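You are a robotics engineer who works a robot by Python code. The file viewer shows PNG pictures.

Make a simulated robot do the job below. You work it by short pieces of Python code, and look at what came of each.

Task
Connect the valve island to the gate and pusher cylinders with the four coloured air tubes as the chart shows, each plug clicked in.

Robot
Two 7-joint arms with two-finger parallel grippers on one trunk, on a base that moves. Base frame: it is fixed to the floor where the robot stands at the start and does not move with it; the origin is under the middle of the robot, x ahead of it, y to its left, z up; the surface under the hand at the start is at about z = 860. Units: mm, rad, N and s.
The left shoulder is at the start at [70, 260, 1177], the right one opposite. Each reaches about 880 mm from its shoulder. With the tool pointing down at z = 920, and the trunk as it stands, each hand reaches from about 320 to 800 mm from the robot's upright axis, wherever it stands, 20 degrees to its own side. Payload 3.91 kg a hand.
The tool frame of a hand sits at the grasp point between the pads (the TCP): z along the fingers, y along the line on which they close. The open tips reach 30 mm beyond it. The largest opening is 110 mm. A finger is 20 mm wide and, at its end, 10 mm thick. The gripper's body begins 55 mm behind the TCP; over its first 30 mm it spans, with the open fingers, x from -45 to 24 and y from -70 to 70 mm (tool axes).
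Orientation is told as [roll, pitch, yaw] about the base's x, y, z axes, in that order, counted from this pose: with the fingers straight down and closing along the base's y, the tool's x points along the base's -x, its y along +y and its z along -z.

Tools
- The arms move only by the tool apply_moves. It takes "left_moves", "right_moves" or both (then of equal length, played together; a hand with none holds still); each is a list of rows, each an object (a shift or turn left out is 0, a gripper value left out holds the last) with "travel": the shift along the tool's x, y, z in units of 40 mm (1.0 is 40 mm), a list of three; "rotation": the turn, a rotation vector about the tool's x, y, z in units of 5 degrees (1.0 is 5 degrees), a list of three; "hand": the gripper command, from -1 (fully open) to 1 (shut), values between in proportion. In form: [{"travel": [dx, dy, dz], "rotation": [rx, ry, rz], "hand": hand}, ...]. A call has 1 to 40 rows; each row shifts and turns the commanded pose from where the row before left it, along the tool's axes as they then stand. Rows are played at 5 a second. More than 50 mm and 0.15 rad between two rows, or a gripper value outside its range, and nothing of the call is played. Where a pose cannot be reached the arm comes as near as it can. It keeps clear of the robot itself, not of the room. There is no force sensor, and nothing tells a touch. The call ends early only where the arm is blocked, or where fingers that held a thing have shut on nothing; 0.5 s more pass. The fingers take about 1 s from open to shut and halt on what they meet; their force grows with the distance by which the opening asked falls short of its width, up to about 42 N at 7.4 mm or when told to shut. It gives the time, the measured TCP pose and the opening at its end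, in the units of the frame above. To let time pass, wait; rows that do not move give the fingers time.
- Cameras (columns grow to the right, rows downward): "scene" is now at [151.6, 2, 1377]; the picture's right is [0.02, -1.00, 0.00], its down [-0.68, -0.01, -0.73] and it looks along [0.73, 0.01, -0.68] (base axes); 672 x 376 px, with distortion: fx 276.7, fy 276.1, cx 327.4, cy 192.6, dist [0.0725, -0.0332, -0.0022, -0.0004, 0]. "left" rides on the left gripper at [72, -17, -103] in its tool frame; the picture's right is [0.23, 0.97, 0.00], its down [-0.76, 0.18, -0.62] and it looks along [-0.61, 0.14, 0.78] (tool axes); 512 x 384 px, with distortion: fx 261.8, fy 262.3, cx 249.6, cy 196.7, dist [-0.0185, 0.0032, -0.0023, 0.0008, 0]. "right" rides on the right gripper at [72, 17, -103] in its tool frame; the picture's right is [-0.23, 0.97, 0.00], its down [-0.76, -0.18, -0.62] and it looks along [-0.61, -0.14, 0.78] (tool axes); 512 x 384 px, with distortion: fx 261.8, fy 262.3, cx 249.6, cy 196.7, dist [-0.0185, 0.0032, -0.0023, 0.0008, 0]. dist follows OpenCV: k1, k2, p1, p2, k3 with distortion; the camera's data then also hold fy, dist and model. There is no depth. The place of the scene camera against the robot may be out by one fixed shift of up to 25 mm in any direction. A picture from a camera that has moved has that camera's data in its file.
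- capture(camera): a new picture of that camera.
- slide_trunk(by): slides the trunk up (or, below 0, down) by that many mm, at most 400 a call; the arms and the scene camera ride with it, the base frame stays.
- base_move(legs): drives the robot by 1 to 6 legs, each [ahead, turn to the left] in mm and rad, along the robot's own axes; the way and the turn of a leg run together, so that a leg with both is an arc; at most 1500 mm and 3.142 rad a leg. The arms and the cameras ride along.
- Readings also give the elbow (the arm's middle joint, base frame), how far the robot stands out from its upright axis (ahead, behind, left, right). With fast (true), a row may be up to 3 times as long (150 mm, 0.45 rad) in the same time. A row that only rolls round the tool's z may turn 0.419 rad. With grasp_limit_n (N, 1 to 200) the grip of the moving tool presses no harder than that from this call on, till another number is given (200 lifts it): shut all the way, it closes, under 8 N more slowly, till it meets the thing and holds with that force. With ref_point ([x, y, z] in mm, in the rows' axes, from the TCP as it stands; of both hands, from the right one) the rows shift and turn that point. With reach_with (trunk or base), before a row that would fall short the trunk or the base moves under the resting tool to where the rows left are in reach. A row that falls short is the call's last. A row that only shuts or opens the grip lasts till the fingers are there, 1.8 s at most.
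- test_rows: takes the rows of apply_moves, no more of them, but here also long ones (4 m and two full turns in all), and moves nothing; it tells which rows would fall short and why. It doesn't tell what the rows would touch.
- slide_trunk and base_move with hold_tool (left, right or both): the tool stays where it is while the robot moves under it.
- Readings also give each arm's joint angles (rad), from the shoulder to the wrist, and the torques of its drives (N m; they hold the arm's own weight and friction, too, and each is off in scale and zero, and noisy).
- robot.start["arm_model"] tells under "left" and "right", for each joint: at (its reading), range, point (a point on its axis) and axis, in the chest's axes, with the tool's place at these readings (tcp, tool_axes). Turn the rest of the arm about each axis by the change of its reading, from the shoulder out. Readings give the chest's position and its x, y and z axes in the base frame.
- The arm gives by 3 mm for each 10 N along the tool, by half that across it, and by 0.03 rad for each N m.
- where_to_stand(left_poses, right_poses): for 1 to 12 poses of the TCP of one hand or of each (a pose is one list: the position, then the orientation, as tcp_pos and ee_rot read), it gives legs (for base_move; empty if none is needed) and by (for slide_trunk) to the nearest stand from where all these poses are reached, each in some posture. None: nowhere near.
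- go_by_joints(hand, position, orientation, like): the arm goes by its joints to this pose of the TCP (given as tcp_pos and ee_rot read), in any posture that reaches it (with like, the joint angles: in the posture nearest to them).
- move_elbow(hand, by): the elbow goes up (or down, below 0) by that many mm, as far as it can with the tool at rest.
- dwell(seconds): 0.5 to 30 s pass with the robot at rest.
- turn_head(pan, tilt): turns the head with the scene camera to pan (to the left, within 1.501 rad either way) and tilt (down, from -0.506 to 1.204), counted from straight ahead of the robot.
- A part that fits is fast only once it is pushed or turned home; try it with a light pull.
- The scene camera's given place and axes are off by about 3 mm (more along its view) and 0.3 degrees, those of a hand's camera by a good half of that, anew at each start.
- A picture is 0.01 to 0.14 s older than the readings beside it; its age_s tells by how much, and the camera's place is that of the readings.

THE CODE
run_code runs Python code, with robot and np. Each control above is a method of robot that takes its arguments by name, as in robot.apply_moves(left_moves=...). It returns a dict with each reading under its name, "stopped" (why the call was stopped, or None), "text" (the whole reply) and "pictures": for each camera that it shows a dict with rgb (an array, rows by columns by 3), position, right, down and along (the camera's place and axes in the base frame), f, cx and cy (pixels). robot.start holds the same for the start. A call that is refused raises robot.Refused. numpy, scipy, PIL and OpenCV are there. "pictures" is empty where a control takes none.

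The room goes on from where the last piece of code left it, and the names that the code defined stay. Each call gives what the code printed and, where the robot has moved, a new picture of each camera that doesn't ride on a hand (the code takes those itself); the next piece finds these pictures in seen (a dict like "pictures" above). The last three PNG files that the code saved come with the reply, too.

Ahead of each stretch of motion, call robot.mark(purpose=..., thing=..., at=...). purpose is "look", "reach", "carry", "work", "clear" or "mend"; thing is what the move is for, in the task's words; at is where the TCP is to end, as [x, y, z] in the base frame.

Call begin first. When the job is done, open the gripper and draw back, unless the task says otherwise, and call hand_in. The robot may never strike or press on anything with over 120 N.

Request:
begin()

```text
The code runs in /workdir/runs/start0.
time: 0.0
left_tcp_pos: [560.7, 293.8, 1201.2]
left_ee_rot: [0.0, 0.001, -0.002]
left_grip_width: 110.0
left_joint angles: [2.428, 0.36, -2.309, 1.339, -1.459, 0.841, 2.29]
left_joint torques: [24.95, 1.7, 8.04, -2.67, 0.22, -0.29, 0.19]
left_elbow: [324.8, 370.2, 1440.6]
right_tcp_pos: [615.1, -214.0, 1159.3]
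right_ee_rot: [-0.002, 0.0, 0.0]
right_grip_width: 109.9
right_joint angles: [2.239, 0.157, -2.248, 1.075, -1.459, 0.827, 2.3]
right_joint torques: [23.4, 0.36, 4.52, -4.27, 0.0, -0.08, 0.03]
right_elbow: [378.3, -298.1, 1392.9]
trunk travel left (down, up): [-687.0, 253.0]
robot x, y, heading: [3.0, 0.9, -0.004]
stands out: [669.0, 284.0, 456.0, 379.0]
chest position: [-0.2, 0.3, 1177.7]
chest axes: [[1.0, 0.0, -0.0002], [0.0, 1.0, 0.0], [0.0002, 0.0, 1.0]]
head pan, tilt: [0.019, 0.747]
at 0 s; pictures: scene
```

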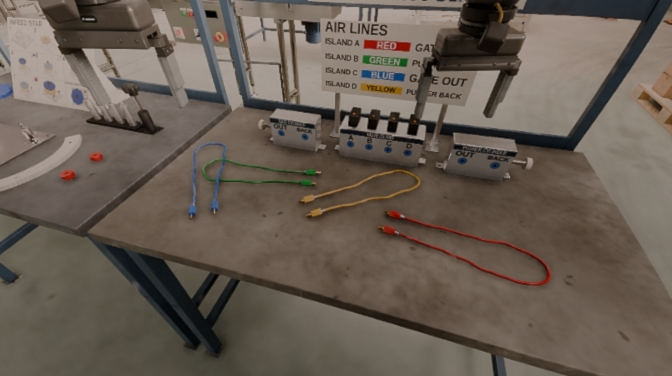

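```python
import cv2, json
from PIL import Image
print(robot.start.keys())
print(robot.start['arm_model'])
for c in ['scene','left','right']:
    r=robot.capture(camera=c)
    p=r['pictures'][c]
    print(c,{k:v for k,v in p.items() if k!='rgb'})
    im=Image.fromarray(p['rgb']); im=im.resize((im.width*2,im.height*2),Image.LANCZOS); im.save(f'{c}0.png')
print(r['text'])
```

```text
dict_keys(['stopped', 'text', 'time', 'left_tcp_pos', 'left_ee_rot', 'left_grip_width', 'left_joint angles', 'left_joint torques', 'left_elbow', 'right_tcp_pos', 'right_ee_rot', 'right_grip_width', 'right_joint angles', 'right_joint torques', 'right_elbow', 'trunk travel left (down, up)', 'robot x, y, heading', 'stands out', 'chest position', 'chest axes', 'head pan, tilt', 'pictures', 'arm_model'])
{'left': {'at': [2.42863, 0.36024, -2.30942, 1.33849, -1.45997, 0.84038, 2.28917], 'range': [[-1.15192, 2.96706], [-0.40143, 2.56563], [-2.56563, 2.56563], [0.03491, 2.51327], [-1.46608, 1.46608], [-2.00713, 2.00713], [-3.00197, 3.00197]], 'point': [[69.8, 187.7, 0.1], [69.8, 260.1, 0.1], [139.2, 300.1, 80.5], [322.4, 372.0, 260.5], [522.2, 250.2, 266.5], [560.3, 293.6, 214.7], [560.3, 293.6, 159.7]], 'axis': [[0.0, -1.0, 0.0], [-0.7565, 0.0, 0.654], [-0.612, -0.3525, -0.708], [0.4042, 0.6301, -0.6631], [-0.4391, -0.5023, -0.7449], [-0.7528, 0.6583, -0.0002], [-0.0001, 0.0001, 1.0]], 'slides': [False, False, False, False, False, False, False], 'tcp': [560.3, 293.6, 24.7], 'tool_axes': [[-1.0, 0.0001, -0.0001], [0.0001, 1.0, -0.0001], [0.0001, -0.0001, -1.0]]}, 'right': {'at': [2.23856, 0.15778, -2.24816, 1.07425, -1.45997, 0.82711, 2.30034], 'range': [[-1.15192, 2.96706], [-0.40143, 2.56563], [-2.56563, 2.56563], [0.03491, 2.51327], [-1.46608, 1.46608], [-2.00713, 2.00713], [-3.00197, 3.00197]], 'point':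 [[69.8, -187.8, 0.1], [69.8, -260.2, 0.1], [157.8, -278.0, 69.5], [378.2, -295.8, 218.6], [576.7, -171.8, 224.1], [614.7, -214.4, 171.7], [614.8, -214.3, 116.7]], 'axis': [[0.0, -1.0, 0.0], [0.6194, 0.0, -0.7851], [0.7753, -0.1572, 0.6117], [-0.4053, 0.619, 0.6728], [0.451, -0.5048, 0.7361], [0.7455, 0.6665, 0.0003], [0.0003, 0.0001, -1.0]], 'slides': [False, False, False, False, False, False, False], 'tcp': [614.8, -214.3, -18.3], 'tool_axes': [[-1.0, 0.0001, -0.0003], [0.0001, 1.0, 0.0001], [0.0003, 0.0001, -1.0]]}}
scene {'position': array([ 151.6,    2. , 1377. ]), 'right': array([ 0.0187, -0.9998,  0.    ]), 'down': array([-0.6799, -0.0128, -0.7332]), 'along': array([ 0.7331,  0.0137, -0.68  ]), 'f': 276.7, 'cx': 327.4, 'cy': 192.6, 'fy': 276.1, 'dist': array([ 0.0725, -0.0332, -0.0022, -0.0004,  0.    ]), 'model': 'radial', 'age_s': 0.025}
left {'position': array([ 487.4,  276.1, 1305.3]), 'right': array([-0.2278,  0.9737, -0.0012]), 'down': array([0.7616, 0.1789, 0.6229]), 'along': array([ 0.6067,  0.1409, -0.7822]), 'f': 261.8, 'cx': 249.6, 'cy': 196.7, 'fy': 262.3, 'dist': array([-0.0185,  0.0032, -0.0023,  0.0008,  0.    ]), 'model': 'radial', 'age_s': 0.015}
right {'position': array([ 543.3, -197.2, 1262.5]), 'right': array([0.2262, 0.9741, 0.0011]), 'down': array([ 0.7618, -0.1776,  0.623 ]), 'along': array([ 0.6071, -0.14  , -0.7823]), 'f': 261.8, 'cx': 249.6, 'cy': 196.7, 'fy': 262.3, 'dist': array([-0.0185,  0.0032, -0.0023,  0.0008,  0.    ]), 'model': 'radial', 'age_s': 0.024}
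taken
at 0 s; pictures: scene0.png, left0.png, right0.png
```

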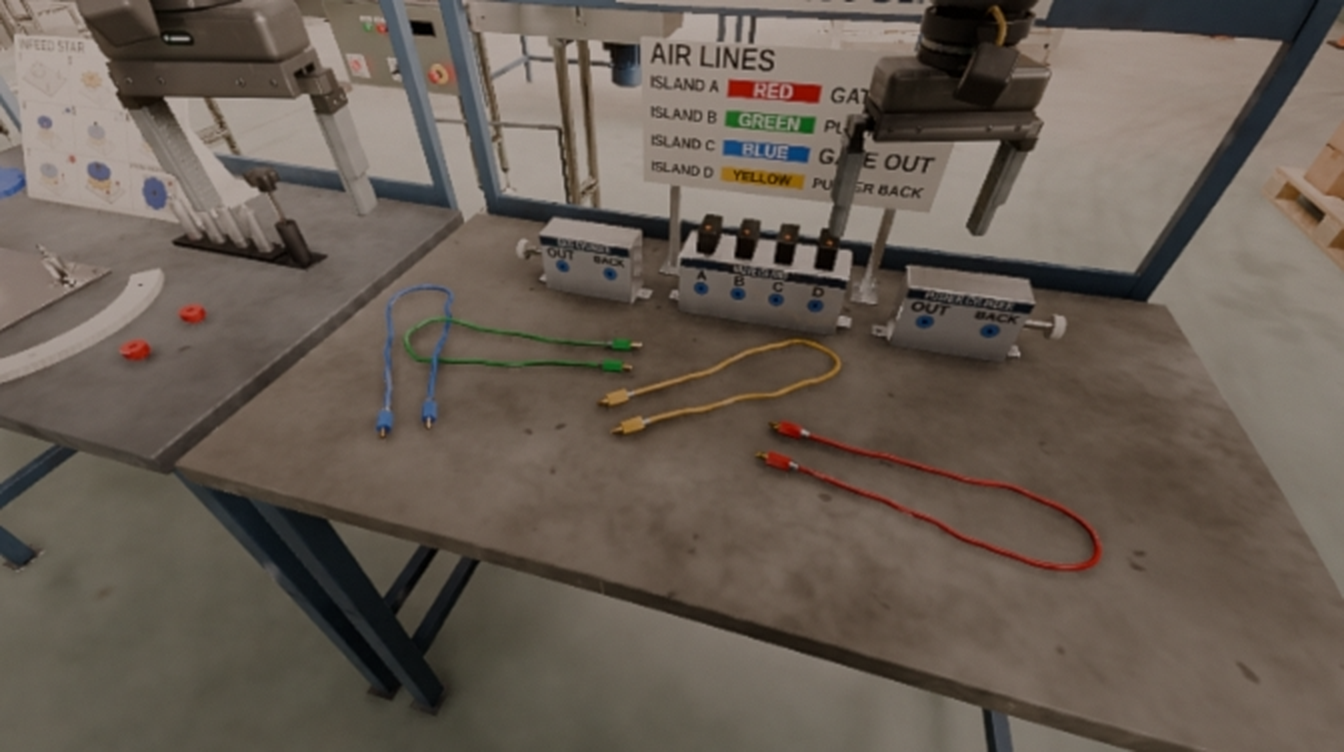

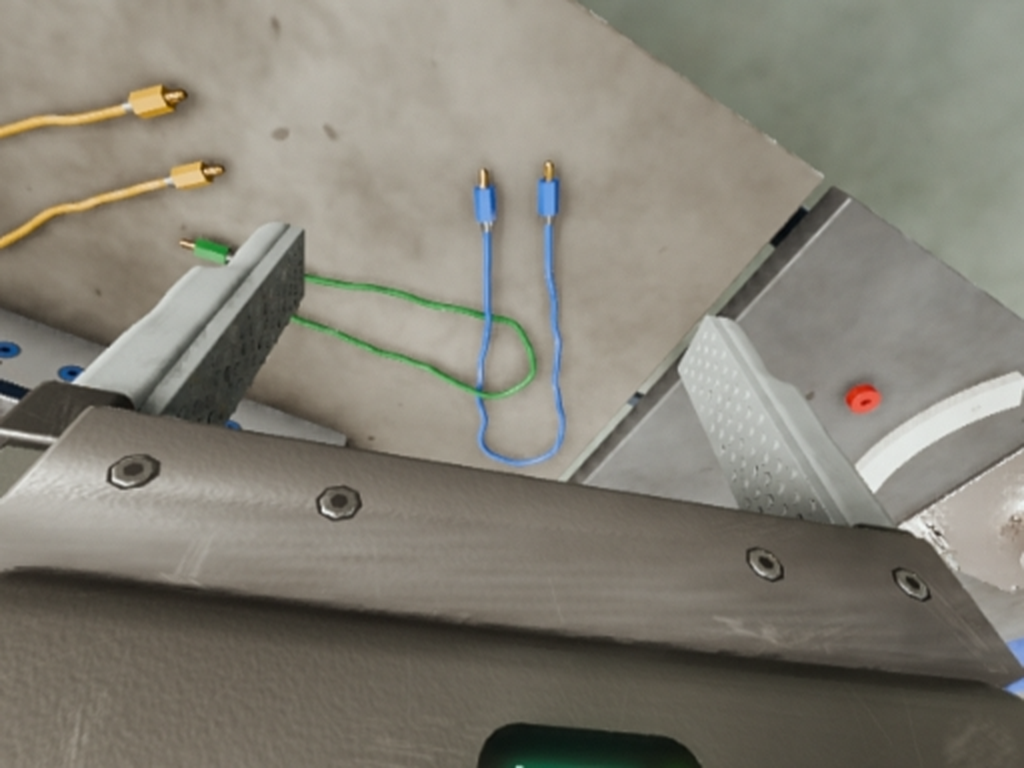

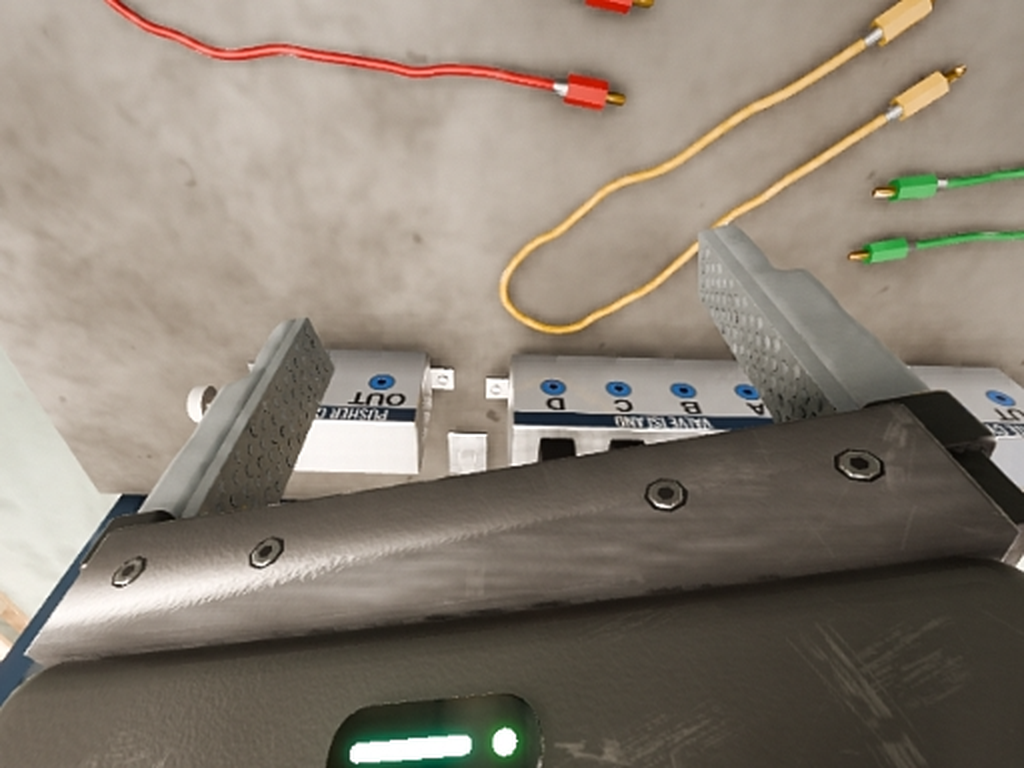

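```python
from scipy.spatial.transform import Rotation as Rot
P0={c:robot.capture(camera=c)['pictures'][c] for c in ['scene','left','right']}
def KD(p):
    return np.array([[p['f'],0,p['cx']],[0,p.get('fy',p['f']),p['cy']],[0,0,1.]]), np.array(p['dist'],float)
def camR(p):
    R=np.array([p['right'],p['down'],p['along']],float).T
    u,s,vt=np.linalg.svd(R); return u@vt
def ray(p,uv):
    K,D=KD(p)
    n=cv2.undistortPointsIter(np.array([[uv]],float),K,D,None,None,(cv2.TERM_CRITERIA_COUNT|cv2.TERM_CRITERIA_EPS,50,1e-9))[0,0]
    d=camR(p)@np.array([n[0],n[1],1.]); return np.array(p['position'],float), d/np.linalg.norm(d)
def onz(p,uv,z):
    o,d=ray(p,uv); return o+d*(z-o[2])/d[2]
def onplane(p,uv,p0,n):
    o,d=ray(p,uv); return o+d*np.dot(np.array(p0)-o,n)/np.dot(d,n)
def proj(p,X):
    K,D=KD(p); X=np.atleast_2d(np.array(X,float))
    Xc=(X-np.array(p['position']))@camR(p)
    uv,_=cv2.projectPoints(Xc,np.zeros(3),np.zeros(3),K,D); return uv[:,0].squeeze()
def tri(obs):
    A=np.zeros((3,3));b=np.zeros(3);rs=[]
    for p,uv in obs:
        o,d=ray(p,uv);M=np.eye(3)-np.outer(d,d);A+=M;b+=M@o;rs.append((o,d))
    X=np.linalg.solve(A,b)
    return X,[float(np.linalg.norm(np.cross(X-o,d))) for o,d in rs]
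def crop(p,box,s,name,pts=None,grid=10):
    x0,y0,x1,y1=[int(v) for v in box]
    H,W=p['rgb'].shape[:2]
    x0=max(x0,0);y0=max(y0,0);x1=min(x1,W);y1=min(y1,H)
    im=cv2.resize(np.ascontiguousarray(p['rgb'][y0:y1,x0:x1]),None,fx=s,fy=s,interpolation=cv2.INTER_CUBIC)
    if grid:
        for x in range((x0//grid+1)*grid,x1,grid):
            X=int((x-x0+.5)*s); cv2.line(im,(X,0),(X,6),(255,255,0),1); cv2.putText(im,str(x),(X-12,18),cv2.FONT_HERSHEY_SIMPLEX,.38,(255,255,0),1)
        for y in range((y0//grid+1)*grid,y1,grid):
            Y=int((y-y0+.5)*s); cv2.line(im,(0,Y),(6,Y),(255,255,0),1); cv2.putText(im,str(y),(8,Y+4),cv2.FONT_HERSHEY_SIMPLEX,.38,(255,255,0),1)
    if pts is not None:
        for u,v in np.atleast_2d(pts):
            cv2.drawMarker(im,(int(round((u-x0+.5)*s)),int(round((v-y0+.5)*s))),(255,0,255),cv2.MARKER_CROSS,9,1)
    if name: Image.fromarray(im).save(name)
    return im
np.set_printoptions(precision=2,suppress=True,linewidth=160)
crop(P0['scene'],(250,95,545,190),5,'a.png',grid=20)
crop(P0['scene'],(175,135,420,245),6,'b.png',grid=20)
crop(P0['right'],(150,160,512,245),4,'c.png',grid=20)
```

```text
at 0 s; pictures: a.png, b.png, c.png
```

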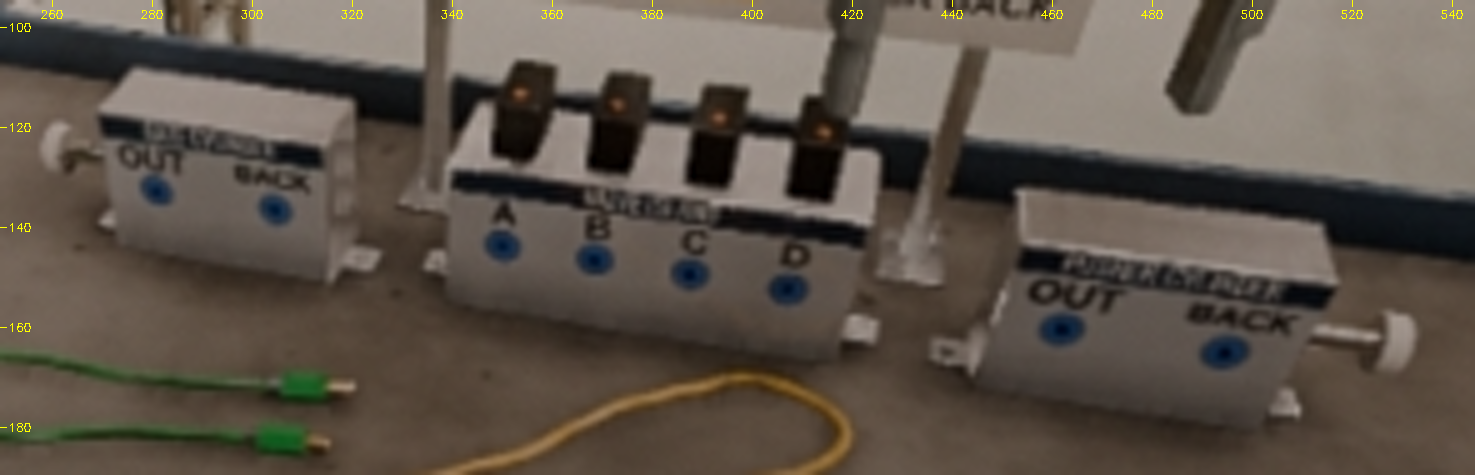

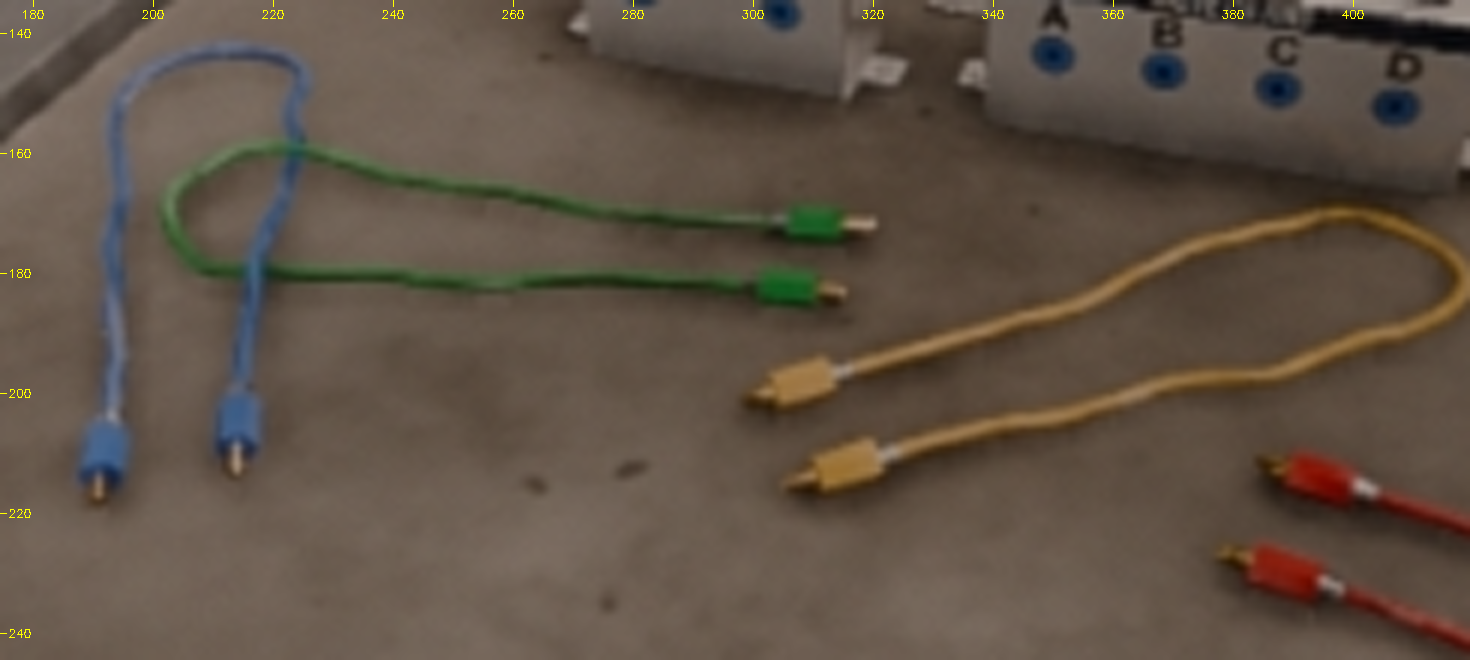

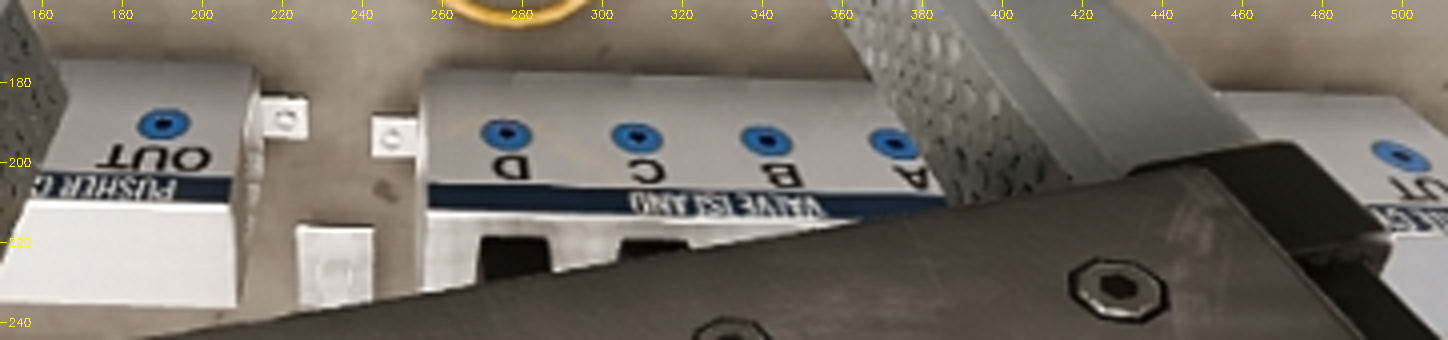

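```python
crop(P0['left'],(50,25,300,135),5,'a.png',grid=10)
crop(P0['right'],(265,0,512,140),5,'b.png',grid=10)
crop(P0['left'],(200,130,300,245),8,'c.png',grid=10)
```

```text
at 0 s; pictures: a.png, b.png, c.png
```

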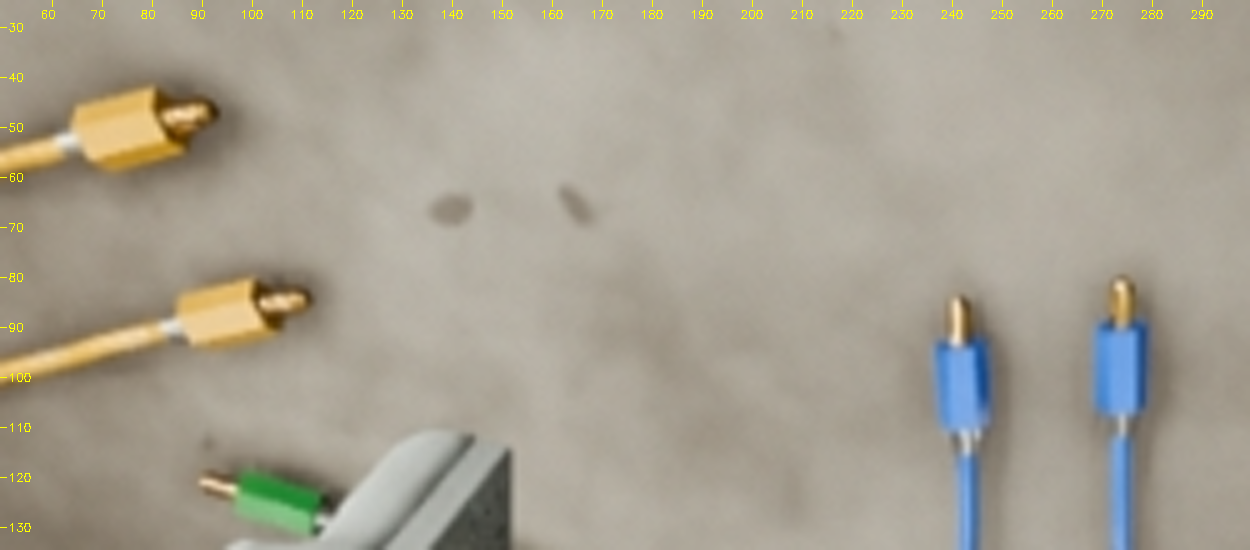

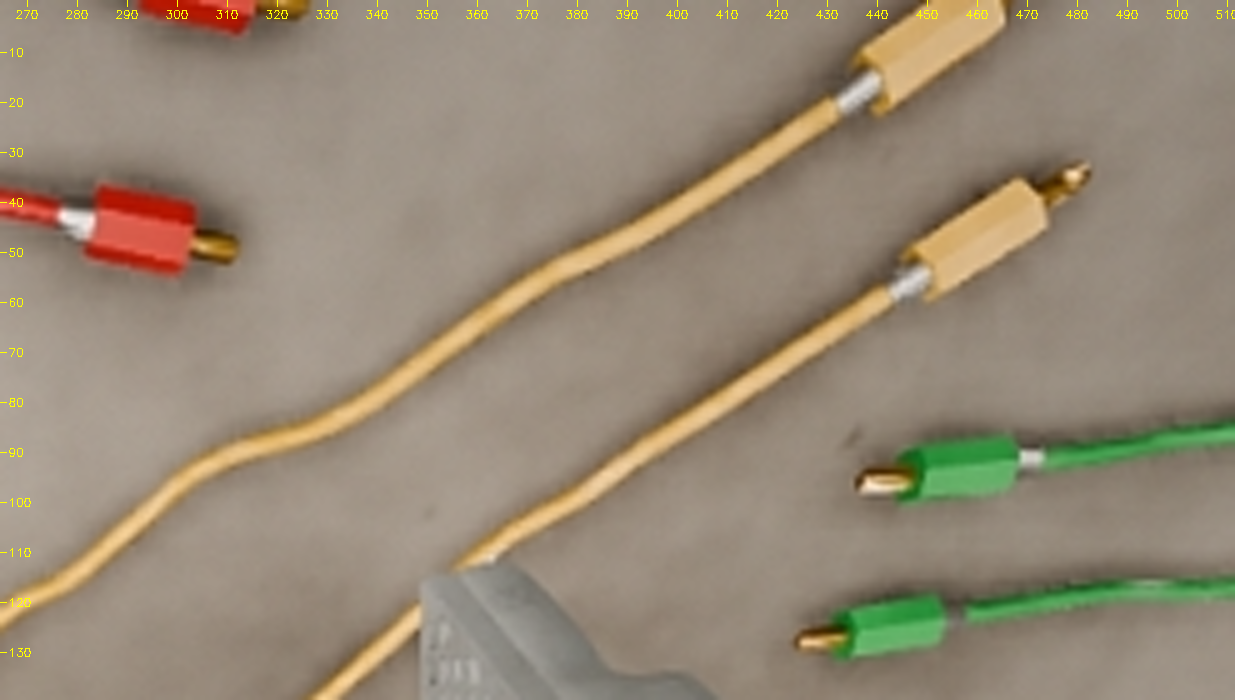

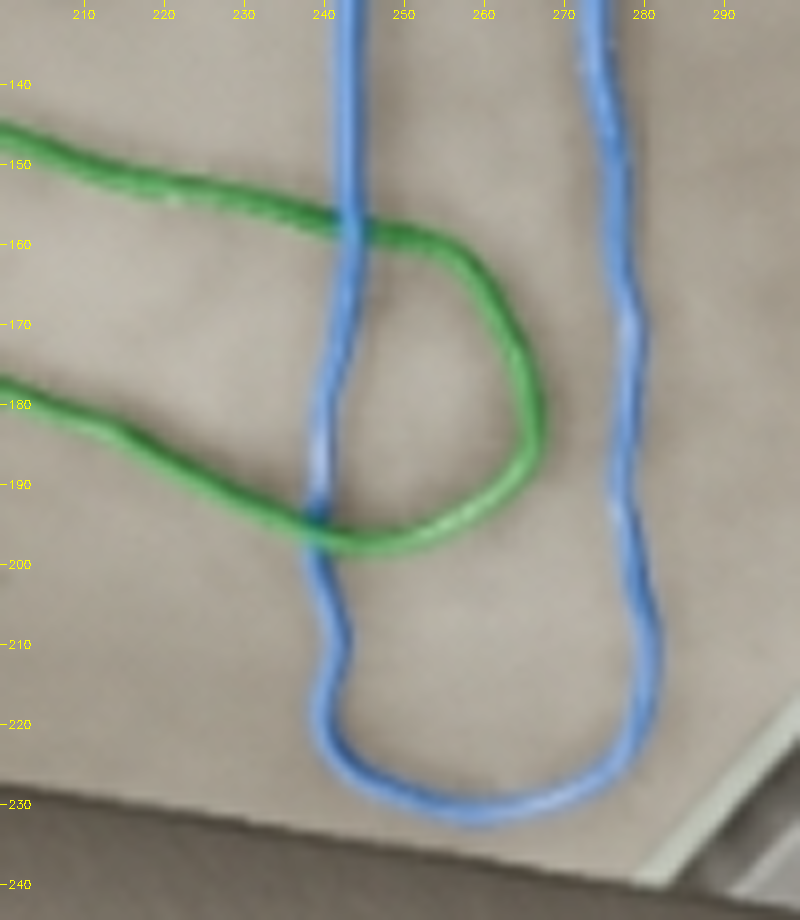

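```python
from scipy.optimize import least_squares
S,L,Rr=P0['scene'],P0['left'],P0['right']
obs={
'y_near':{'scene':(315.7,212.0),'left':(75.7,50.3)},
'y_far':{'scene':(308.5,198.0),'left':(95.3,87.1),'right':(459.6,47.3)},
'g_near':{'scene':(305.5,182.3),'left':(106,125),'right':(456.5,93.2)},
'g_far':{'scene':(310.3,171.7),'right':(442.5,124.9)},
'b_r':{'scene':(214.2,205.2),'left':(242.2,101.6)},
'b_l':{'scene':(191.8,210.0),'left':(273.9,98.0)},
'r_far':{'scene':(394.6,214.2),'right':(292.7,45.6)},
'spot1':{'scene':(279.8,212.5),'left':(139.8,66.4)},
'spot2':{'scene':(263.8,215.3),'left':(164.8,65.6)},
'D':{'scene':(407,152.2),'right':(276.1,192.8)},
'C':{'scene':(387.4,149.3),'right':(308.7,193.7)},
'B':{'scene':(368.4,146.4),'right':(341.2,194.4)},
'A':{'scene':(350.1,143.6),'right':(373.6,195.3)},
'P_out':{'scene':(461.9,160.3),'right':(190.4,190.3)},
'G_out':{'scene':(280.9,132.8),'right':(499.8,198.4)},
}
def res(x):
    S2=dict(S);S2['position']=S['position']+x
    cams={'scene':S2,'left':L,'right':Rr};r=[]
    for k,o in obs.items():
        X,_=tri([(cams[c],uv) for c,uv in o.items()])
        for c,uv in o.items(): r+=list(proj(cams[c],X)-uv)
    return np.array(r)
s=least_squares(res,np.zeros(3),diff_step=None,x_scale=1);print(s.x,np.std(s.fun))
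Soff=s.x
S2=dict(S);S2['position']=S['position']+Soff
cams={'scene':S2,'left':L,'right':Rr}
for k,o in obs.items():
    print(k,*tri([(cams[c],uv) for c,uv in o.items()]))
for k in ['y_far','g_near']:
    print(k,*tri([(cams[c],obs[k][c]) for c in ['left','right']]))
```

```text
[-6.84  0.57 -4.4 ] 0.21921881570443918
y_near [614.65  40.3  870.56] [0.10580553574890865, 0.105805535748703]
y_far [664.51  61.74 869.95] [0.26816543699990836, 0.7926897034192287, 0.5504296025033965]
g_near [727.53  73.08 870.13] [1.2772071229564665, 1.0693359576564725, 1.055770972160629]
g_far [777.56  64.31 868.1 ] [0.06707034852500535, 0.06707034852493546]
b_r [633.05 296.64 870.7 ] [0.4624589739228631, 0.46245897392287894]
b_l [615.73 345.72 870.45] [0.6634192864398287, 0.6634192864399256]
r_far [ 614.19 -154.57  867.04] [0.01459654527958705, 0.01459654527971501]
spot1 [618.16 130.71 863.18] [0.04711635144356084, 0.0471163514435852]
spot2 [608.25 168.77 863.03] [0.14396105445175467, 0.14396105445177296]
D [ 817.75 -214.46  911.38] [0.04574589248844778, 0.0457458924881429]
C [ 832.8  -160.65  910.85] [0.03383477719250338, 0.033834777192442204]
B [ 847.06 -106.52  910.98] [0.17023180390844195, 0.17023180390825096]
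A [861.25 -52.52 911.37] [0.1019982498384342, 0.1019982498385405]
P_out [ 779.31 -354.89  911.63] [1.0099212544074718, 1.0099212544075327]
G_out [919.72 164.92 911.17] [0.5070323289528799, 0.507032328952735]
y_far [664.48  61.77 869.66] [0.6601843779513069, 0.6601843779512032]
g_near [727.59  72.27 870.12] [0.7835680116582094, 0.783568011658072]
at 0 s; pictures: none, as the robot has not moved
```

```python
def topmap(p,z=864,xr=(350,1100),yr=(-750,550),s=1.1,name='map.png',pts=None):
    xs=np.arange(xr[1],xr[0],-1/s);ys=np.arange(yr[1],yr[0],-1/s)
    Y,X=np.meshgrid(ys,xs)
    uv=proj(p,np.stack([X.ravel(),Y.ravel(),np.full(X.size,z)],1)).reshape(X.shape+(2,)).astype(np.float32)
    im=cv2.remap(np.ascontiguousarray(p['rgb']),uv[...,0],uv[...,1],cv2.INTER_CUBIC)
    im=np.clip(im.astype(float)*1.3,0,255).astype(np.uint8)
    g=100 if s<2 else (50 if s<4 else 10)
    for x in range(int(np.ceil(xr[0]/g))*g,int(xr[1]),g):
        r=int((xr[1]-x)*s);cv2.putText(im,str(x),(2,r+4),cv2.FONT_HERSHEY_SIMPLEX,.4,(255,255,0),1)
        for y in range(int(np.ceil(yr[0]/g))*g,int(yr[1]),g):
            cv2.drawMarker(im,(int((yr[1]-y)*s),r),(255,255,255),cv2.MARKER_CROSS,5,1)
    for y in range(int(np.ceil(yr[0]/g))*g,int(yr[1]),g):
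        cv2.putText(im,str(y),(int((yr[1]-y)*s)-12,12),cv2.FONT_HERSHEY_SIMPLEX,.4,(255,255,0),1)
    if pts is not None:
        for q in pts: cv2.drawMarker(im,(int((yr[1]-q[1])*s),int((xr[1]-q[0])*s)),(255,0,255),cv2.MARKER_CROSS,9,1)
    if name: Image.fromarray(im).save(name)
    return im
def fixS(p):
    q=dict(p);q['position']=np.array(p['position'])+Soff;return q
topmap(S2)
A=np.array([861.25,-52.52,911]);Dp=np.array([817.75,-214.46,911])
u=(A-Dp)/np.linalg.norm(A-Dp);n=np.array([u[1],-u[0],0]);print(u,n,np.degrees(np.arctan2(n[1],n[0])))
for k,uv in {'G_out':(280.9,132.8),'G_back':(304.7,136.5),'A':(350.1,143.6),'B':(368.4,146.4),'C':(387.4,149.3),'D':(407,152.2),'P_out':(461.9,160.3),'P_back':(494.5,165)}.items():
    X=onz(S2,uv,911);print(k,X,(X-A)@u,(X-A)@n)
for k,uv in {'isl top front L':(339.8,128),'isl top front R':(423,140),'isl bot L':(339.5,155),'isl bot R':(417,166.5),'push top front L':(453.5,143.5),'gate top front':(269.5,116.5)}.items():
    X=onplane(S2,uv,A,n);print(k,X,(X-A)@u)
for k,uv in {'sign footL':(336,135),'sign footR':(432,148),'tabFL':(88,234),'tabF':(336,306),'tabBR':(583,152)}.items():
    X=onz(S2,uv,862);print(k,X,(X-A)@u,(X-A)@n)
crop(S,(310,0,540,120),5,'a.png',grid=20)
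```

```text
[0.26 0.97 0.  ] [ 0.97 -0.26  0.  ] -15.035747282525131
G_out [919.08 164.64 911.  ] 224.73013839047061 -0.4843240592059714
G_back [899.14  87.58 911.  ] 145.13524298062137 0.24573318648835268
A [861.67 -52.62 911.  ] 0.013288418700122026 0.42861993620873035
B [ 847.27 -106.43  911.  ] -55.688023659285484 0.48020484155685195
C [ 832.61 -160.58  911.  ] -111.78962478892653 0.3709239514712926
D [ 818.25 -214.66  911.  ] -167.74554786641235 0.5360437412386605
P_out [ 779.91 -356.38  911.  ] -314.55467334440056 0.2722286950680315
P_back [ 759.   -434.28  911.  ] -395.2157175172987 0.288088521338392
isl top front L [869.95 -20.14 958.52] 33.52755244980561
isl top front R [ 809.05 -246.87  957.47] -201.2352453025972
isl bot L [869.4  -22.17 863.59] 31.427853133654445
isl bot R [ 808.04 -250.6   867.38] -205.10356640430302
push top front L [ 788.97 -321.61  959.24] -278.6335363070192
gate top front [927.64 194.64 961.76] 255.91834256348614
sign footL [991.22 -11.57 862.  ] 73.26372925456496 114.90201098314596
sign footR [ 913.99 -322.02  862.  ] -246.59448307800005 120.8447543607056
tabFL [545.45 552.05 862.  ] 501.94665437306253 -461.8297577793172
tabF [383.07  -9.09 862.  ] -82.1090763830829 -473.0765168723909
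tabBR [ 892.18 -771.85  862.  ] -686.6753591575306 216.47977865499115
at 0 s; pictures: map.png, a.png
```

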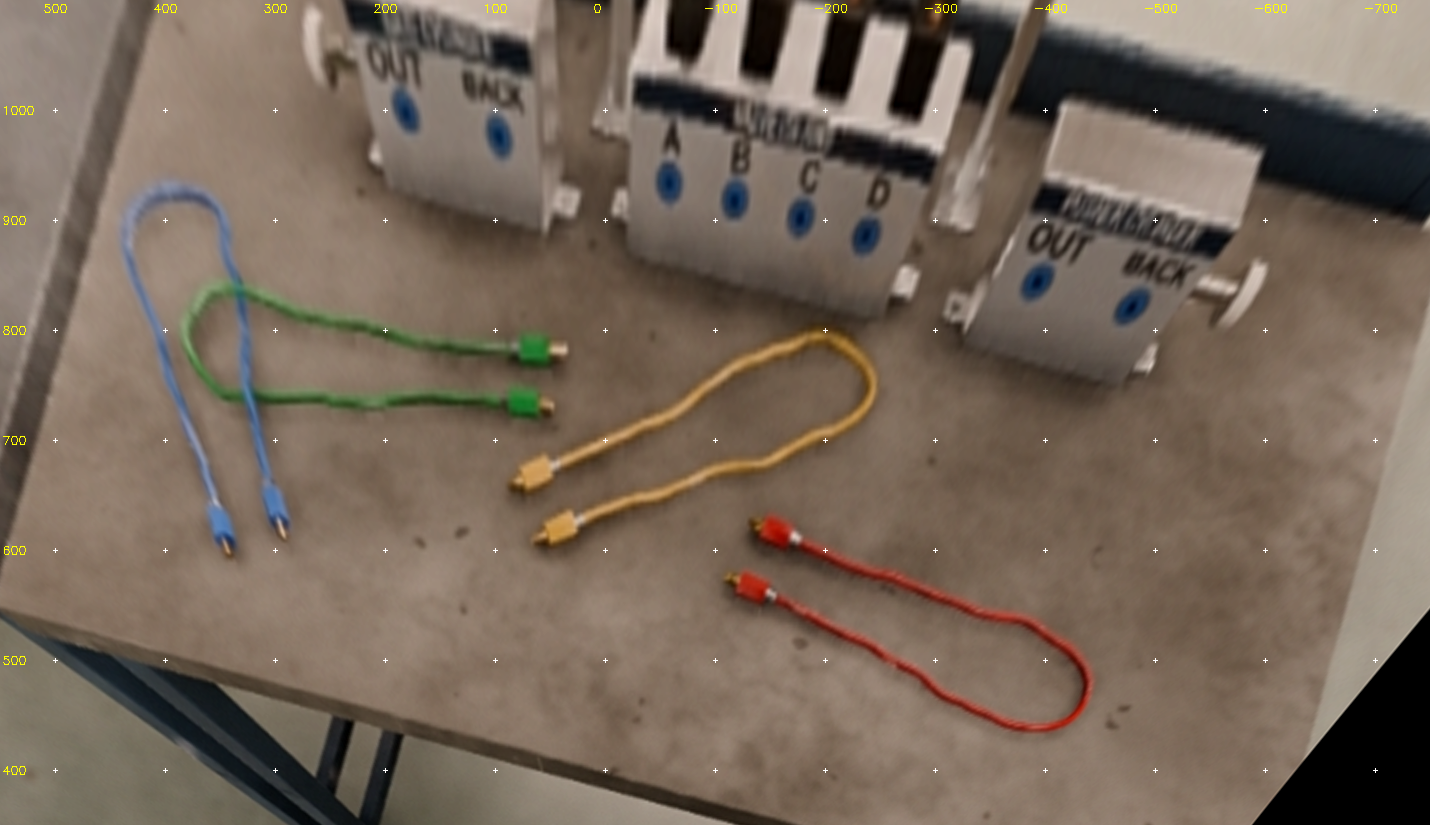

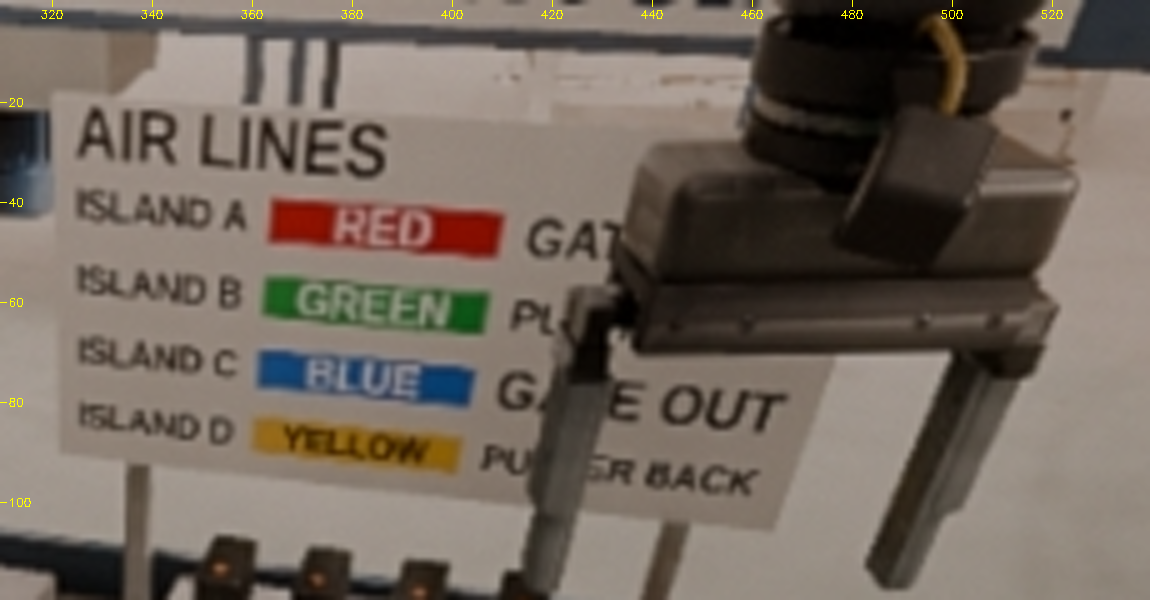

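```python
AM=robot.start['arm_model']
def fk(h,q,full=False):
    m=AM[h];R=np.eye(3);t=np.zeros(3);pts=[];axs=[]
    for i in range(7):
        a=np.array(m['axis'][i]);a=a/np.linalg.norm(a);p=np.array(m['point'][i])
        pts.append(R@p+t);axs.append(R@a)
        Ri=cv2.Rodrigues(a*(q[i]-m['at'][i]))[0]
        t=R@(p-Ri@p)+t;R=R@Ri
    T=R@np.array(m['tcp'])+t;Rt=R@np.array(m['tool_axes']).T
    return (T,Rt,np.array(pts),np.array(axs)) if full else (T,Rt)
R0=np.diag([-1.,1,-1])
def Rrpy(r): return Rot.from_euler('xyz',r).as_matrix()@R0
def rpyR(R): return Rot.from_matrix(R@R0.T).as_euler('xyz')
def Rg(yaw,tilt): return Rrpy([0,-np.radians(tilt),np.radians(yaw)])
def ik(h,T,R,q0,it=60,marg=0.03):
    rg=np.array(AM[h]['range']);lo=rg[:,0]+marg;hi=rg[:,1]-marg;q=np.clip(np.array(q0,float),lo,hi)
    for k in range(it):
        t,r,pts,axs=fk(h,q,True)
        e=np.r_[(T-t)/300,cv2.Rodrigues(R@r.T)[0].ravel()]
        if np.linalg.norm(e)<1e-3: return q,0
        J=np.vstack([np.cross(axs,t-pts).T/300,axs.T]);w=np.ones(7)
        for _ in range(3):
            Jw=J*w;dq=Jw.T@np.linalg.solve(Jw@Jw.T+1e-3*np.eye(6),e)
            bad=((q<=lo+1e-9)&(dq<0))|((q>=hi-1e-9)&(dq>0))
            if not bad.any():break
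            w[bad]=0
        dq*=min(1,0.4/max(np.abs(dq).max(),1e-9));q=np.clip(q+dq,lo,hi)
    return q,np.linalg.norm(e)
print(Rg(-15,20))
for q4 in [0.035,0.2,0.4,0.6,1,1.5,2,2.5]:
    q=np.array(AM['left']['at']);q[3]=q4;t,r,pts,axs=fk('left',q,True);print(q4,np.linalg.norm(pts[5]-pts[1]))
for k,uv in {'valveA base front':(352,126.5),'valveD base front':(411.5,134.3),'isl top back':(425,125)}.items():
    X=onz(S2,uv,959);print(k,X,(X-A)@u,(X-A)@n)
X=onplane(S2,(353.5,115.5),A+n*15,n);print('valve top',X)
X=onplane(S2,(322,90),A+n*115,n);print('sign low',X, onplane(S2,(320,18),A+n*115,n))
ports={'G_out':225,'G_back':145,'A':0,'B':-56,'C':-112,'D':-168,'P_out':-314.5,'P_back':-395}
ports={k:A+u*v for k,v in ports.items()}
pl={'y_near':((305.5,215.3),(324,209.8)),'y_far':((299,201),(316,196)),'g_near':((315.5,183),(299,182)),'g_far':((320.3,171.7),(303,171.3)),'b_r':((213.7,213.5),(215,198.5)),'b_l':((190.7,218),(193.3,203)),'r_far':((384.2,211.7),(403.5,216.3)),'r_near':((377.7,226.8),(398,232.7))}
plugs={}
for k,(a,b) in pl.items():
    a=onz(S2,a,870);b=onz(S2,b,870);d=a-b;yaw=np.degrees(np.arctan2(d[1],d[0]));c=b+d*0.43
    plugs[k]=(c,yaw);print(k,c,yaw,np.linalg.norm(d))
```

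```text
[[-0.91  0.26  0.33]
 [ 0.24  0.97 -0.09]
 [-0.34 -0.   -0.94]]
0.035 624.8468516634198
0.2 627.0770203624312
0.4 624.4219937756665
0.6 615.9275484491324
1 581.898286095257
1.5 509.8573489553834
2 410.8771486980583
2.5 295.82944549312964
valveA base front [878.23 -56.08 959.  ] 0.9642539588108227 17.325916274758413
valveD base front [ 836.07 -220.85  959.  ] -169.09991400582192 19.35157149553482
isl top back [ 887.81 -270.02  959.  ] -203.16125180784704 82.07535470636635
valve top [875.33 -57.92 995.26]
sign low [1003.97   35.49 1013.44] [1004.65   38.04 1201.96]
y_near [614.61  39.29 870.  ] 113.45537231588109 48.870836973899124
y_far [664.37  60.97 870.  ] 114.5315812334257 47.2477909470897
g_near [727.1   72.71 870.  ] -94.1501769771027 46.22063837885765
g_far [776.15  63.71 870.  ] -90.96065023782339 50.375927485676456
b_r [635.72 296.6  870.  ] -165.64747254591208 54.243268200208654
b_l [619.17 345.47 870.  ] -165.87859342916377 52.228417425357506
r_far [ 611.12 -154.85  870.  ] 72.07099947602444 46.914265183616564
r_near [ 560.76 -133.06  870.  ] 69.4635611039527 47.41462522797683
at 0 s; pictures: none, as the robot has not moved
```

```python
robot.mark(purpose='look',thing='room between the base and the bench',at=[560.7,293.8,1201.2])
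r=robot.turn_head(pan=0.0,tilt=1.2)
print(r['text'])
Sd=fixS(robot.capture(camera='scene')['pictures']['scene'])
im=crop(Sd,(0,0,672,376),2,None,grid=40);Image.fromarray(np.clip(im*1.6,0,255).astype(np.uint8)).save('a.png')
print({k:v for k,v in Sd.items() if k!='rgb'})
```

```text
time: 1.3
left_tcp_pos: [560.7, 293.8, 1201.2]
left_ee_rot: [0.0, 0.001, -0.002]
left_grip_width: 110.0
left_joint angles: [2.428, 0.36, -2.309, 1.339, -1.459, 0.841, 2.29]
left_joint torques: [23.67, 1.39, 7.39, -1.75, 0.17, -0.39, 0.23]
left_elbow: [324.8, 370.2, 1440.6]
right_tcp_pos: [615.1, -214.0, 1159.3]
right_ee_rot: [-0.002, 0.0, 0.0]
right_grip_width: 109.9
right_joint angles: [2.239, 0.157, -2.248, 1.075, -1.459, 0.827, 2.3]
right_joint torques: [22.86, 0.25, 4.22, -4.02, -0.07, -0.08, 0.06]
right_elbow: [378.3, -298.1, 1392.9]
trunk travel left (down, up): [-687.0, 253.0]
robot x, y, heading: [3.0, 0.9, -0.004]
stands out: [669.0, 284.0, 456.0, 379.0]
chest position: [-0.1, 0.3, 1177.7]
chest axes: [[1.0, 0.0, -0.0002], [0.0, 1.0, 0.0], [0.0002, 0.0, 1.0]]
head pan, tilt: [0.0, 1.199]
{'position': array([ 108.56,    0.67, 1334.4 ]), 'right': array([ 0., -1.,  0.]), 'down': array([-0.93, -0.  , -0.36]), 'along': array([ 0.36,  0.  , -0.93]), 'f': 276.7, 'cx': 327.4, 'cy': 192.6, 'fy': 276.1, 'dist': array([ 0.07, -0.03, -0.  , -0.  ,  0.  ]), 'model': 'radial', 'age_s': 0.025}
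at 1 s; pictures: scene, a.png
```

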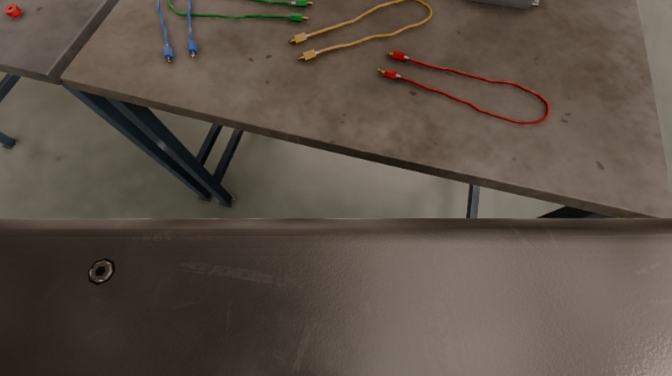

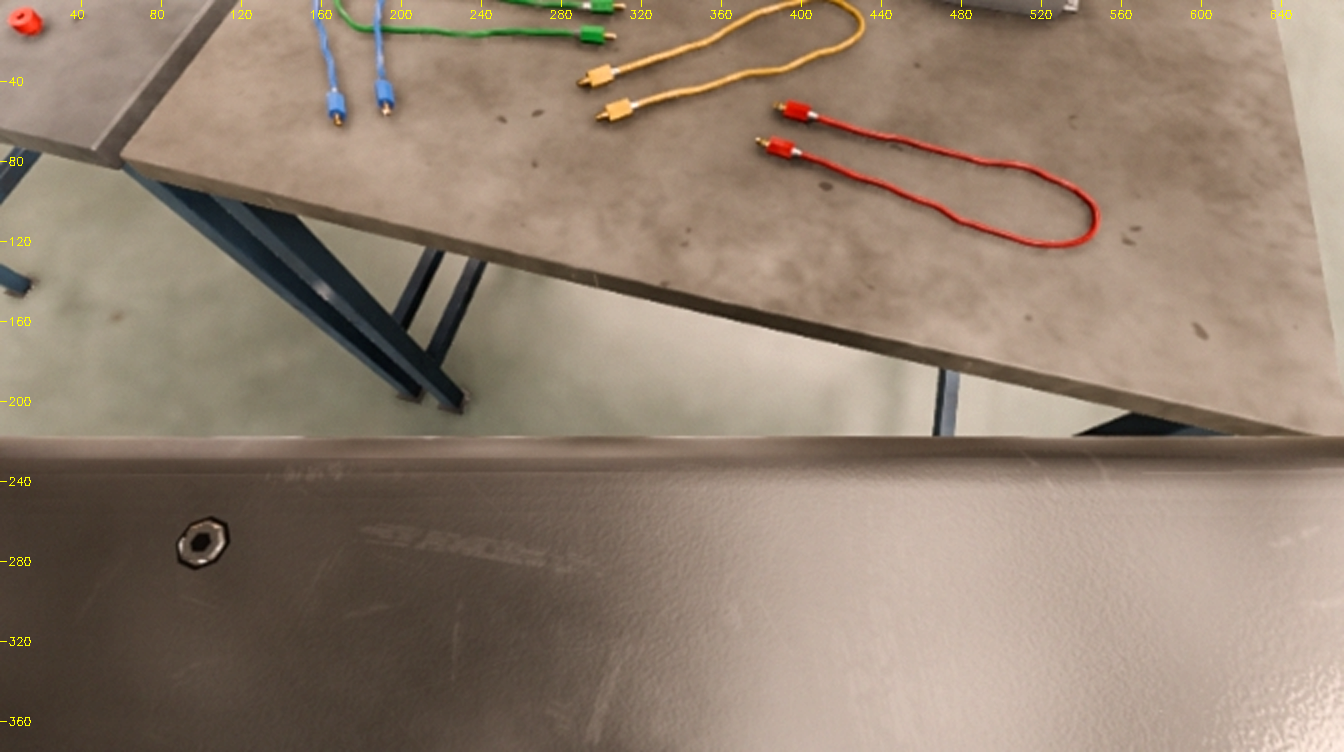

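```python
import time
def Rz(a): return Rot.from_euler('z',a).as_matrix()
def toChest(base,T,R,cz=1177.7):
    Rb=Rz(base[2]);return Rb.T@(np.array(T)-np.array([base[0],base[1],cz])),Rb.T@R
rng=np.random.default_rng(0)
def sols(h,T,R,base,N=10,cz=1177.7):
    Tc,Rc=toChest(base,T,R,cz);rg=np.array(AM[h]['range']);out=[]
    for i in range(N):
        q0=np.array([rng.uniform(0.5,2.6),rng.uniform(0,1.3),rng.uniform(-2.4,0),rng.uniform(.5,1.8),rng.uniform(-1.4,0.5),rng.uniform(0,1.5),rng.uniform(-2.9,2.9)])
        q,e=ik(h,Tc,Rc,q0,it=40)
        if e==0: out.append(q)
    return np.array(out)
def gpose(c,yaw,tilt,rev,d=25):
    R=Rg(yaw+180,-tilt) if rev else Rg(yaw,tilt)
    return np.array(c)-R[:,2]*d,R
base=(170,-22,np.radians(-15))
t0=time.time()
for k,(c,yaw) in list(plugs.items())+[(k,(v-n*16,-15)) for k,v in ports.items()]:
    line=f'{k:8s}'
    for h in ['left','right']:
        for rev in [0,1]:
            s_=sols(h,*gpose(c,yaw,20,rev),base)
            line+=f' | {h[0]}{rev} '+(f'{len(s_):2d} q7[{s_[:,6].min():5.2f},{s_[:,6].max():5.2f}]' if len(s_) else ' '*18)
    print(line)
print(time.time()-t0)
```

```text
y_near   | l0  8 q7[-0.84,-0.72] | l1  5 q7[ 2.30, 2.44] | r0  7 q7[ 0.82, 1.18] | r1  5 q7[-2.29,-1.76]
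y_far    | l0  5 q7[-1.03,-0.88] | l1  5 q7[ 2.11, 2.26] | r0                    | r1                   
g_near   | l0  7 q7[ 1.18, 1.36] | l1  9 q7[-1.96,-1.72] | r0                    | r1                   
g_far    | l0  8 q7[ 1.09, 1.43] | l1  6 q7[-2.00,-1.71] | r0                    | r1                   
b_r      | l0  7 q7[-0.31,-0.26] | l1  5 q7[ 2.83, 2.89] | r0                    | r1                   
b_l      | l0  8 q7[-0.43,-0.23] | l1  5 q7[ 2.71, 2.74] | r0                    | r1                   
r_far    | l0  5 q7[-1.54,-1.52] | l1  8 q7[ 1.60, 1.63] | r0  9 q7[ 1.57, 1.69] | r1  6 q7[-1.57,-1.29]
r_near   | l0  7 q7[-1.34,-1.29] | l1  6 q7[ 1.80, 1.85] | r0 10 q7[ 1.86, 2.01] | r1  6 q7[-1.29,-1.17]
G_out    | l0  5 q7[ 2.12, 2.31] | l1  9 q7[-1.02,-0.68] | r0                    | r1                   
G_back   | l0  4 q7[ 2.34, 2.52] | l1  7 q7[-0.80,-0.42] | r0                    | r1                   
A        | l0  4 q7[ 2.65, 2.96] | l1 10 q7[-0.53,-0.13] | r0                    | r1                   
B        | l0  6 q7[ 0.24, 2.83] | l1 10 q7[-0.49,-0.01] | r0                    | r1                   
C        | l0  6 q7[ 0.01, 2.70] | l1  7 q7[-2.17,-0.26] | r0  6 q7[-0.29, 2.85] | r1 10 q7[-2.10, 2.93]
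D        | l0  5 q7[-0.54, 2.65] | l1 10 q7[-0.51, 2.61] | r0  7 q7[ 2.66, 2.76] | r1  9 q7[-0.46, 0.08]
P_out    | l0                    | l1                    | r0  8 q7[ 2.59, 2.88] | r1  8 q7[-0.53,-0.14]
P_back   | l0                    | l1                    | r0  8 q7[ 2.46, 2.80] | r1  9 q7[-0.67,-0.31]
3.553278923034668
at 1 s; pictures: none, as the robot has not moved
```

```python
def best(h,T,R,base,cz=1177.7,N=14):
    s_=sols(h,T,R,base,N,cz)
    if not len(s_): return None
    s_=s_[s_[:,4]<0.2]
    if not len(s_): return None
    return s_
tests=[('right','y_far',0),('right','y_far',1),('right','y_near',0),('right','g_near',1),('right','g_near',0),('right','r_far',0),('right','P_back',0),('right','D',0),('right','P_out',1),('right','A',0),('right','C',0),
('left','g_far',0),('left','B',0),('left','B',1),('left','b_r',0),('left','C',0),('left','b_l',1),('left','G_out',1),('left','r_near',1),('left','r_far',1),('left','G_back',1)]
allp=dict(plugs);allp.update({k:(v-n*16,-15) for k,v in ports.items()})
bases=[((175,0,0),1177),((175,0,0),1100),((175,0,0),1300),((175,0,0.15),1177),((175,0,-0.4),1177)]
for h,k,rev in tests:
    line=f'{h:5s} {k:7s} {rev}'
    for b,cz in bases:
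        s_=best(h,*gpose(*allp[k],20,rev),b,cz)
        line+=' | '+(f'{len(s_):2d} q7[{s_[:,6].min():5.2f},{s_[:,6].max():5.2f}] q4<{s_[:,3].max():4.2f}' if s_ is not None else ' '*26)
    print(line)
```

```text
right y_far   0 | 11 q7[ 0.91, 1.41] q4<1.58 | 10 q7[ 1.01, 1.51] q4<1.63 |  8 q7[ 0.63, 1.34] q4<1.41 | 10 q7[ 1.06, 1.43] q4<1.75 |                           
right y_far   1 |  5 q7[-2.23,-1.64] q4<1.59 |  5 q7[-2.09,-1.65] q4<1.63 |  5 q7[-2.26,-1.80] q4<1.41 | 10 q7[-2.08,-1.63] q4<1.76 |                           
right y_near  0 | 10 q7[ 1.13, 1.50] q4<1.82 | 13 q7[ 1.23, 1.47] q4<1.85 | 11 q7[ 0.83, 1.39] q4<1.65 | 12 q7[ 1.28, 1.44] q4<1.96 |                           
right g_near  1 |                            |                            |                            |                            |                           
right g_near  0 |                            |                            |                            |                            |                           
right r_far   0 |  9 q7[ 1.78, 1.81] q4<2.23 | 11 q7[ 1.91, 1.93] q4<2.29 | 13 q7[ 1.40, 1.65] q4<2.05 |  8 q7[ 1.85, 1.89] q4<2.38 |  8 q7[ 1.43, 1.78] q4<1.86
right P_back  0 |  6 q7[ 2.59, 2.76] q4<1.85 |  7 q7[ 2.65, 2.75] q4<1.85 |  8 q7[-0.15, 2.47] q4<1.75 |  8 q7[ 2.64, 2.92] q4<2.00 |  6 q7[ 2.25, 2.57] q4<1.36
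right D       0 |                            |                            |  7 q7[ 1.35, 2.87] q4<1.47 |                            |  7 q7[ 2.43, 2.80] q4<1.05
right P_out   1 |  9 q7[-0.36,-0.17] q4<1.85 | 13 q7[-0.31,-0.17] q4<1.86 |  8 q7[-0.57,-0.23] q4<1.72 | 12 q7[-0.27,-0.18] q4<1.98 | 11 q7[-0.75,-0.21] q4<1.39
right A       0 | 13 q7[-2.96, 2.90] q4<1.33 | 12 q7[-2.90, 2.96] q4<1.28 |  8 q7[-2.97, 2.82] q4<1.09 |  8 q7[-2.97,-2.83] q4<1.47 |                           
right C       0 |  4 q7[-2.97,-2.95] q4<1.59 |  6 q7[-2.97,-2.95] q4<1.61 |  8 q7[ 2.76, 2.92] q4<1.35 |  4 q7[-2.97,-2.91] q4<1.76 |                           
left  g_far   0 | 10 q7[ 0.89, 1.42] q4<1.43 | 11 q7[ 1.01, 1.27] q4<1.42 | 10 q7[-1.44, 1.43] q4<1.27 | 10 q7[ 0.69, 1.40] q4<1.22 | 10 q7[ 1.22, 1.46] q4<1.88
left  B       0 |  7 q7[ 2.27, 2.76] q4<0.92 |  8 q7[ 2.23, 2.72] q4<0.90 |  8 q7[ 0.56, 2.02] q4<0.89 |                            |  7 q7[ 2.84, 2.97] q4<1.54
left  B       1 | 12 q7[-0.98,-0.38] q4<0.92 |  9 q7[-0.91,-0.34] q4<0.95 | 10 q7[-1.14,-1.12] q4<0.45 |                            | 12 q7[-0.31, 0.05] q4<1.60
left  b_r     0 | 10 q7[-0.35,-0.17] q4<1.77 | 10 q7[-0.32,-0.18] q4<1.81 |  7 q7[-0.51,-0.25] q4<1.58 | 11 q7[-0.46,-0.23] q4<1.59 | 11 q7[-0.21,-0.17] q4<2.10
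left  C       0 |                            |                            |                            |                            | 12 q7[ 2.84, 2.96] q4<1.40
left  b_l     1 |  5 q7[ 2.71, 2.86] q4<1.80 |  5 q7[ 2.73, 2.78] q4<1.81 | 10 q7[ 2.56, 2.79] q4<1.61 |  8 q7[ 2.61, 2.81] q4<1.63 |                           
left  G_out   1 | 12 q7[-1.31, 2.97] q4<1.25 | 13 q7[-1.18, 2.96] q4<1.27 | 12 q7[-1.37, 2.96] q4<1.09 | 11 q7[-1.36, 2.94] q4<0.99 | 11 q7[-0.86,-0.59] q4<1.68
left  r_near  1 |                            |                            |                            |                            | 12 q7[ 1.92, 2.01] q4<1.77
left  r_far   1 |                            |                            |                            |                            |  9 q7[ 1.73, 1.91] q4<1.58
left  G_back  1 | 11 q7[-1.10,-0.39] q4<1.24 |  7 q7[-1.00,-0.38] q4<1.25 | 13 q7[-2.97,-0.47] q4<1.12 | 13 q7[-1.39,-0.46] q4<0.97 | 11 q7[-0.64,-0.38] q4<1.73
at 1 s; pictures: none, as the robot has not moved
```

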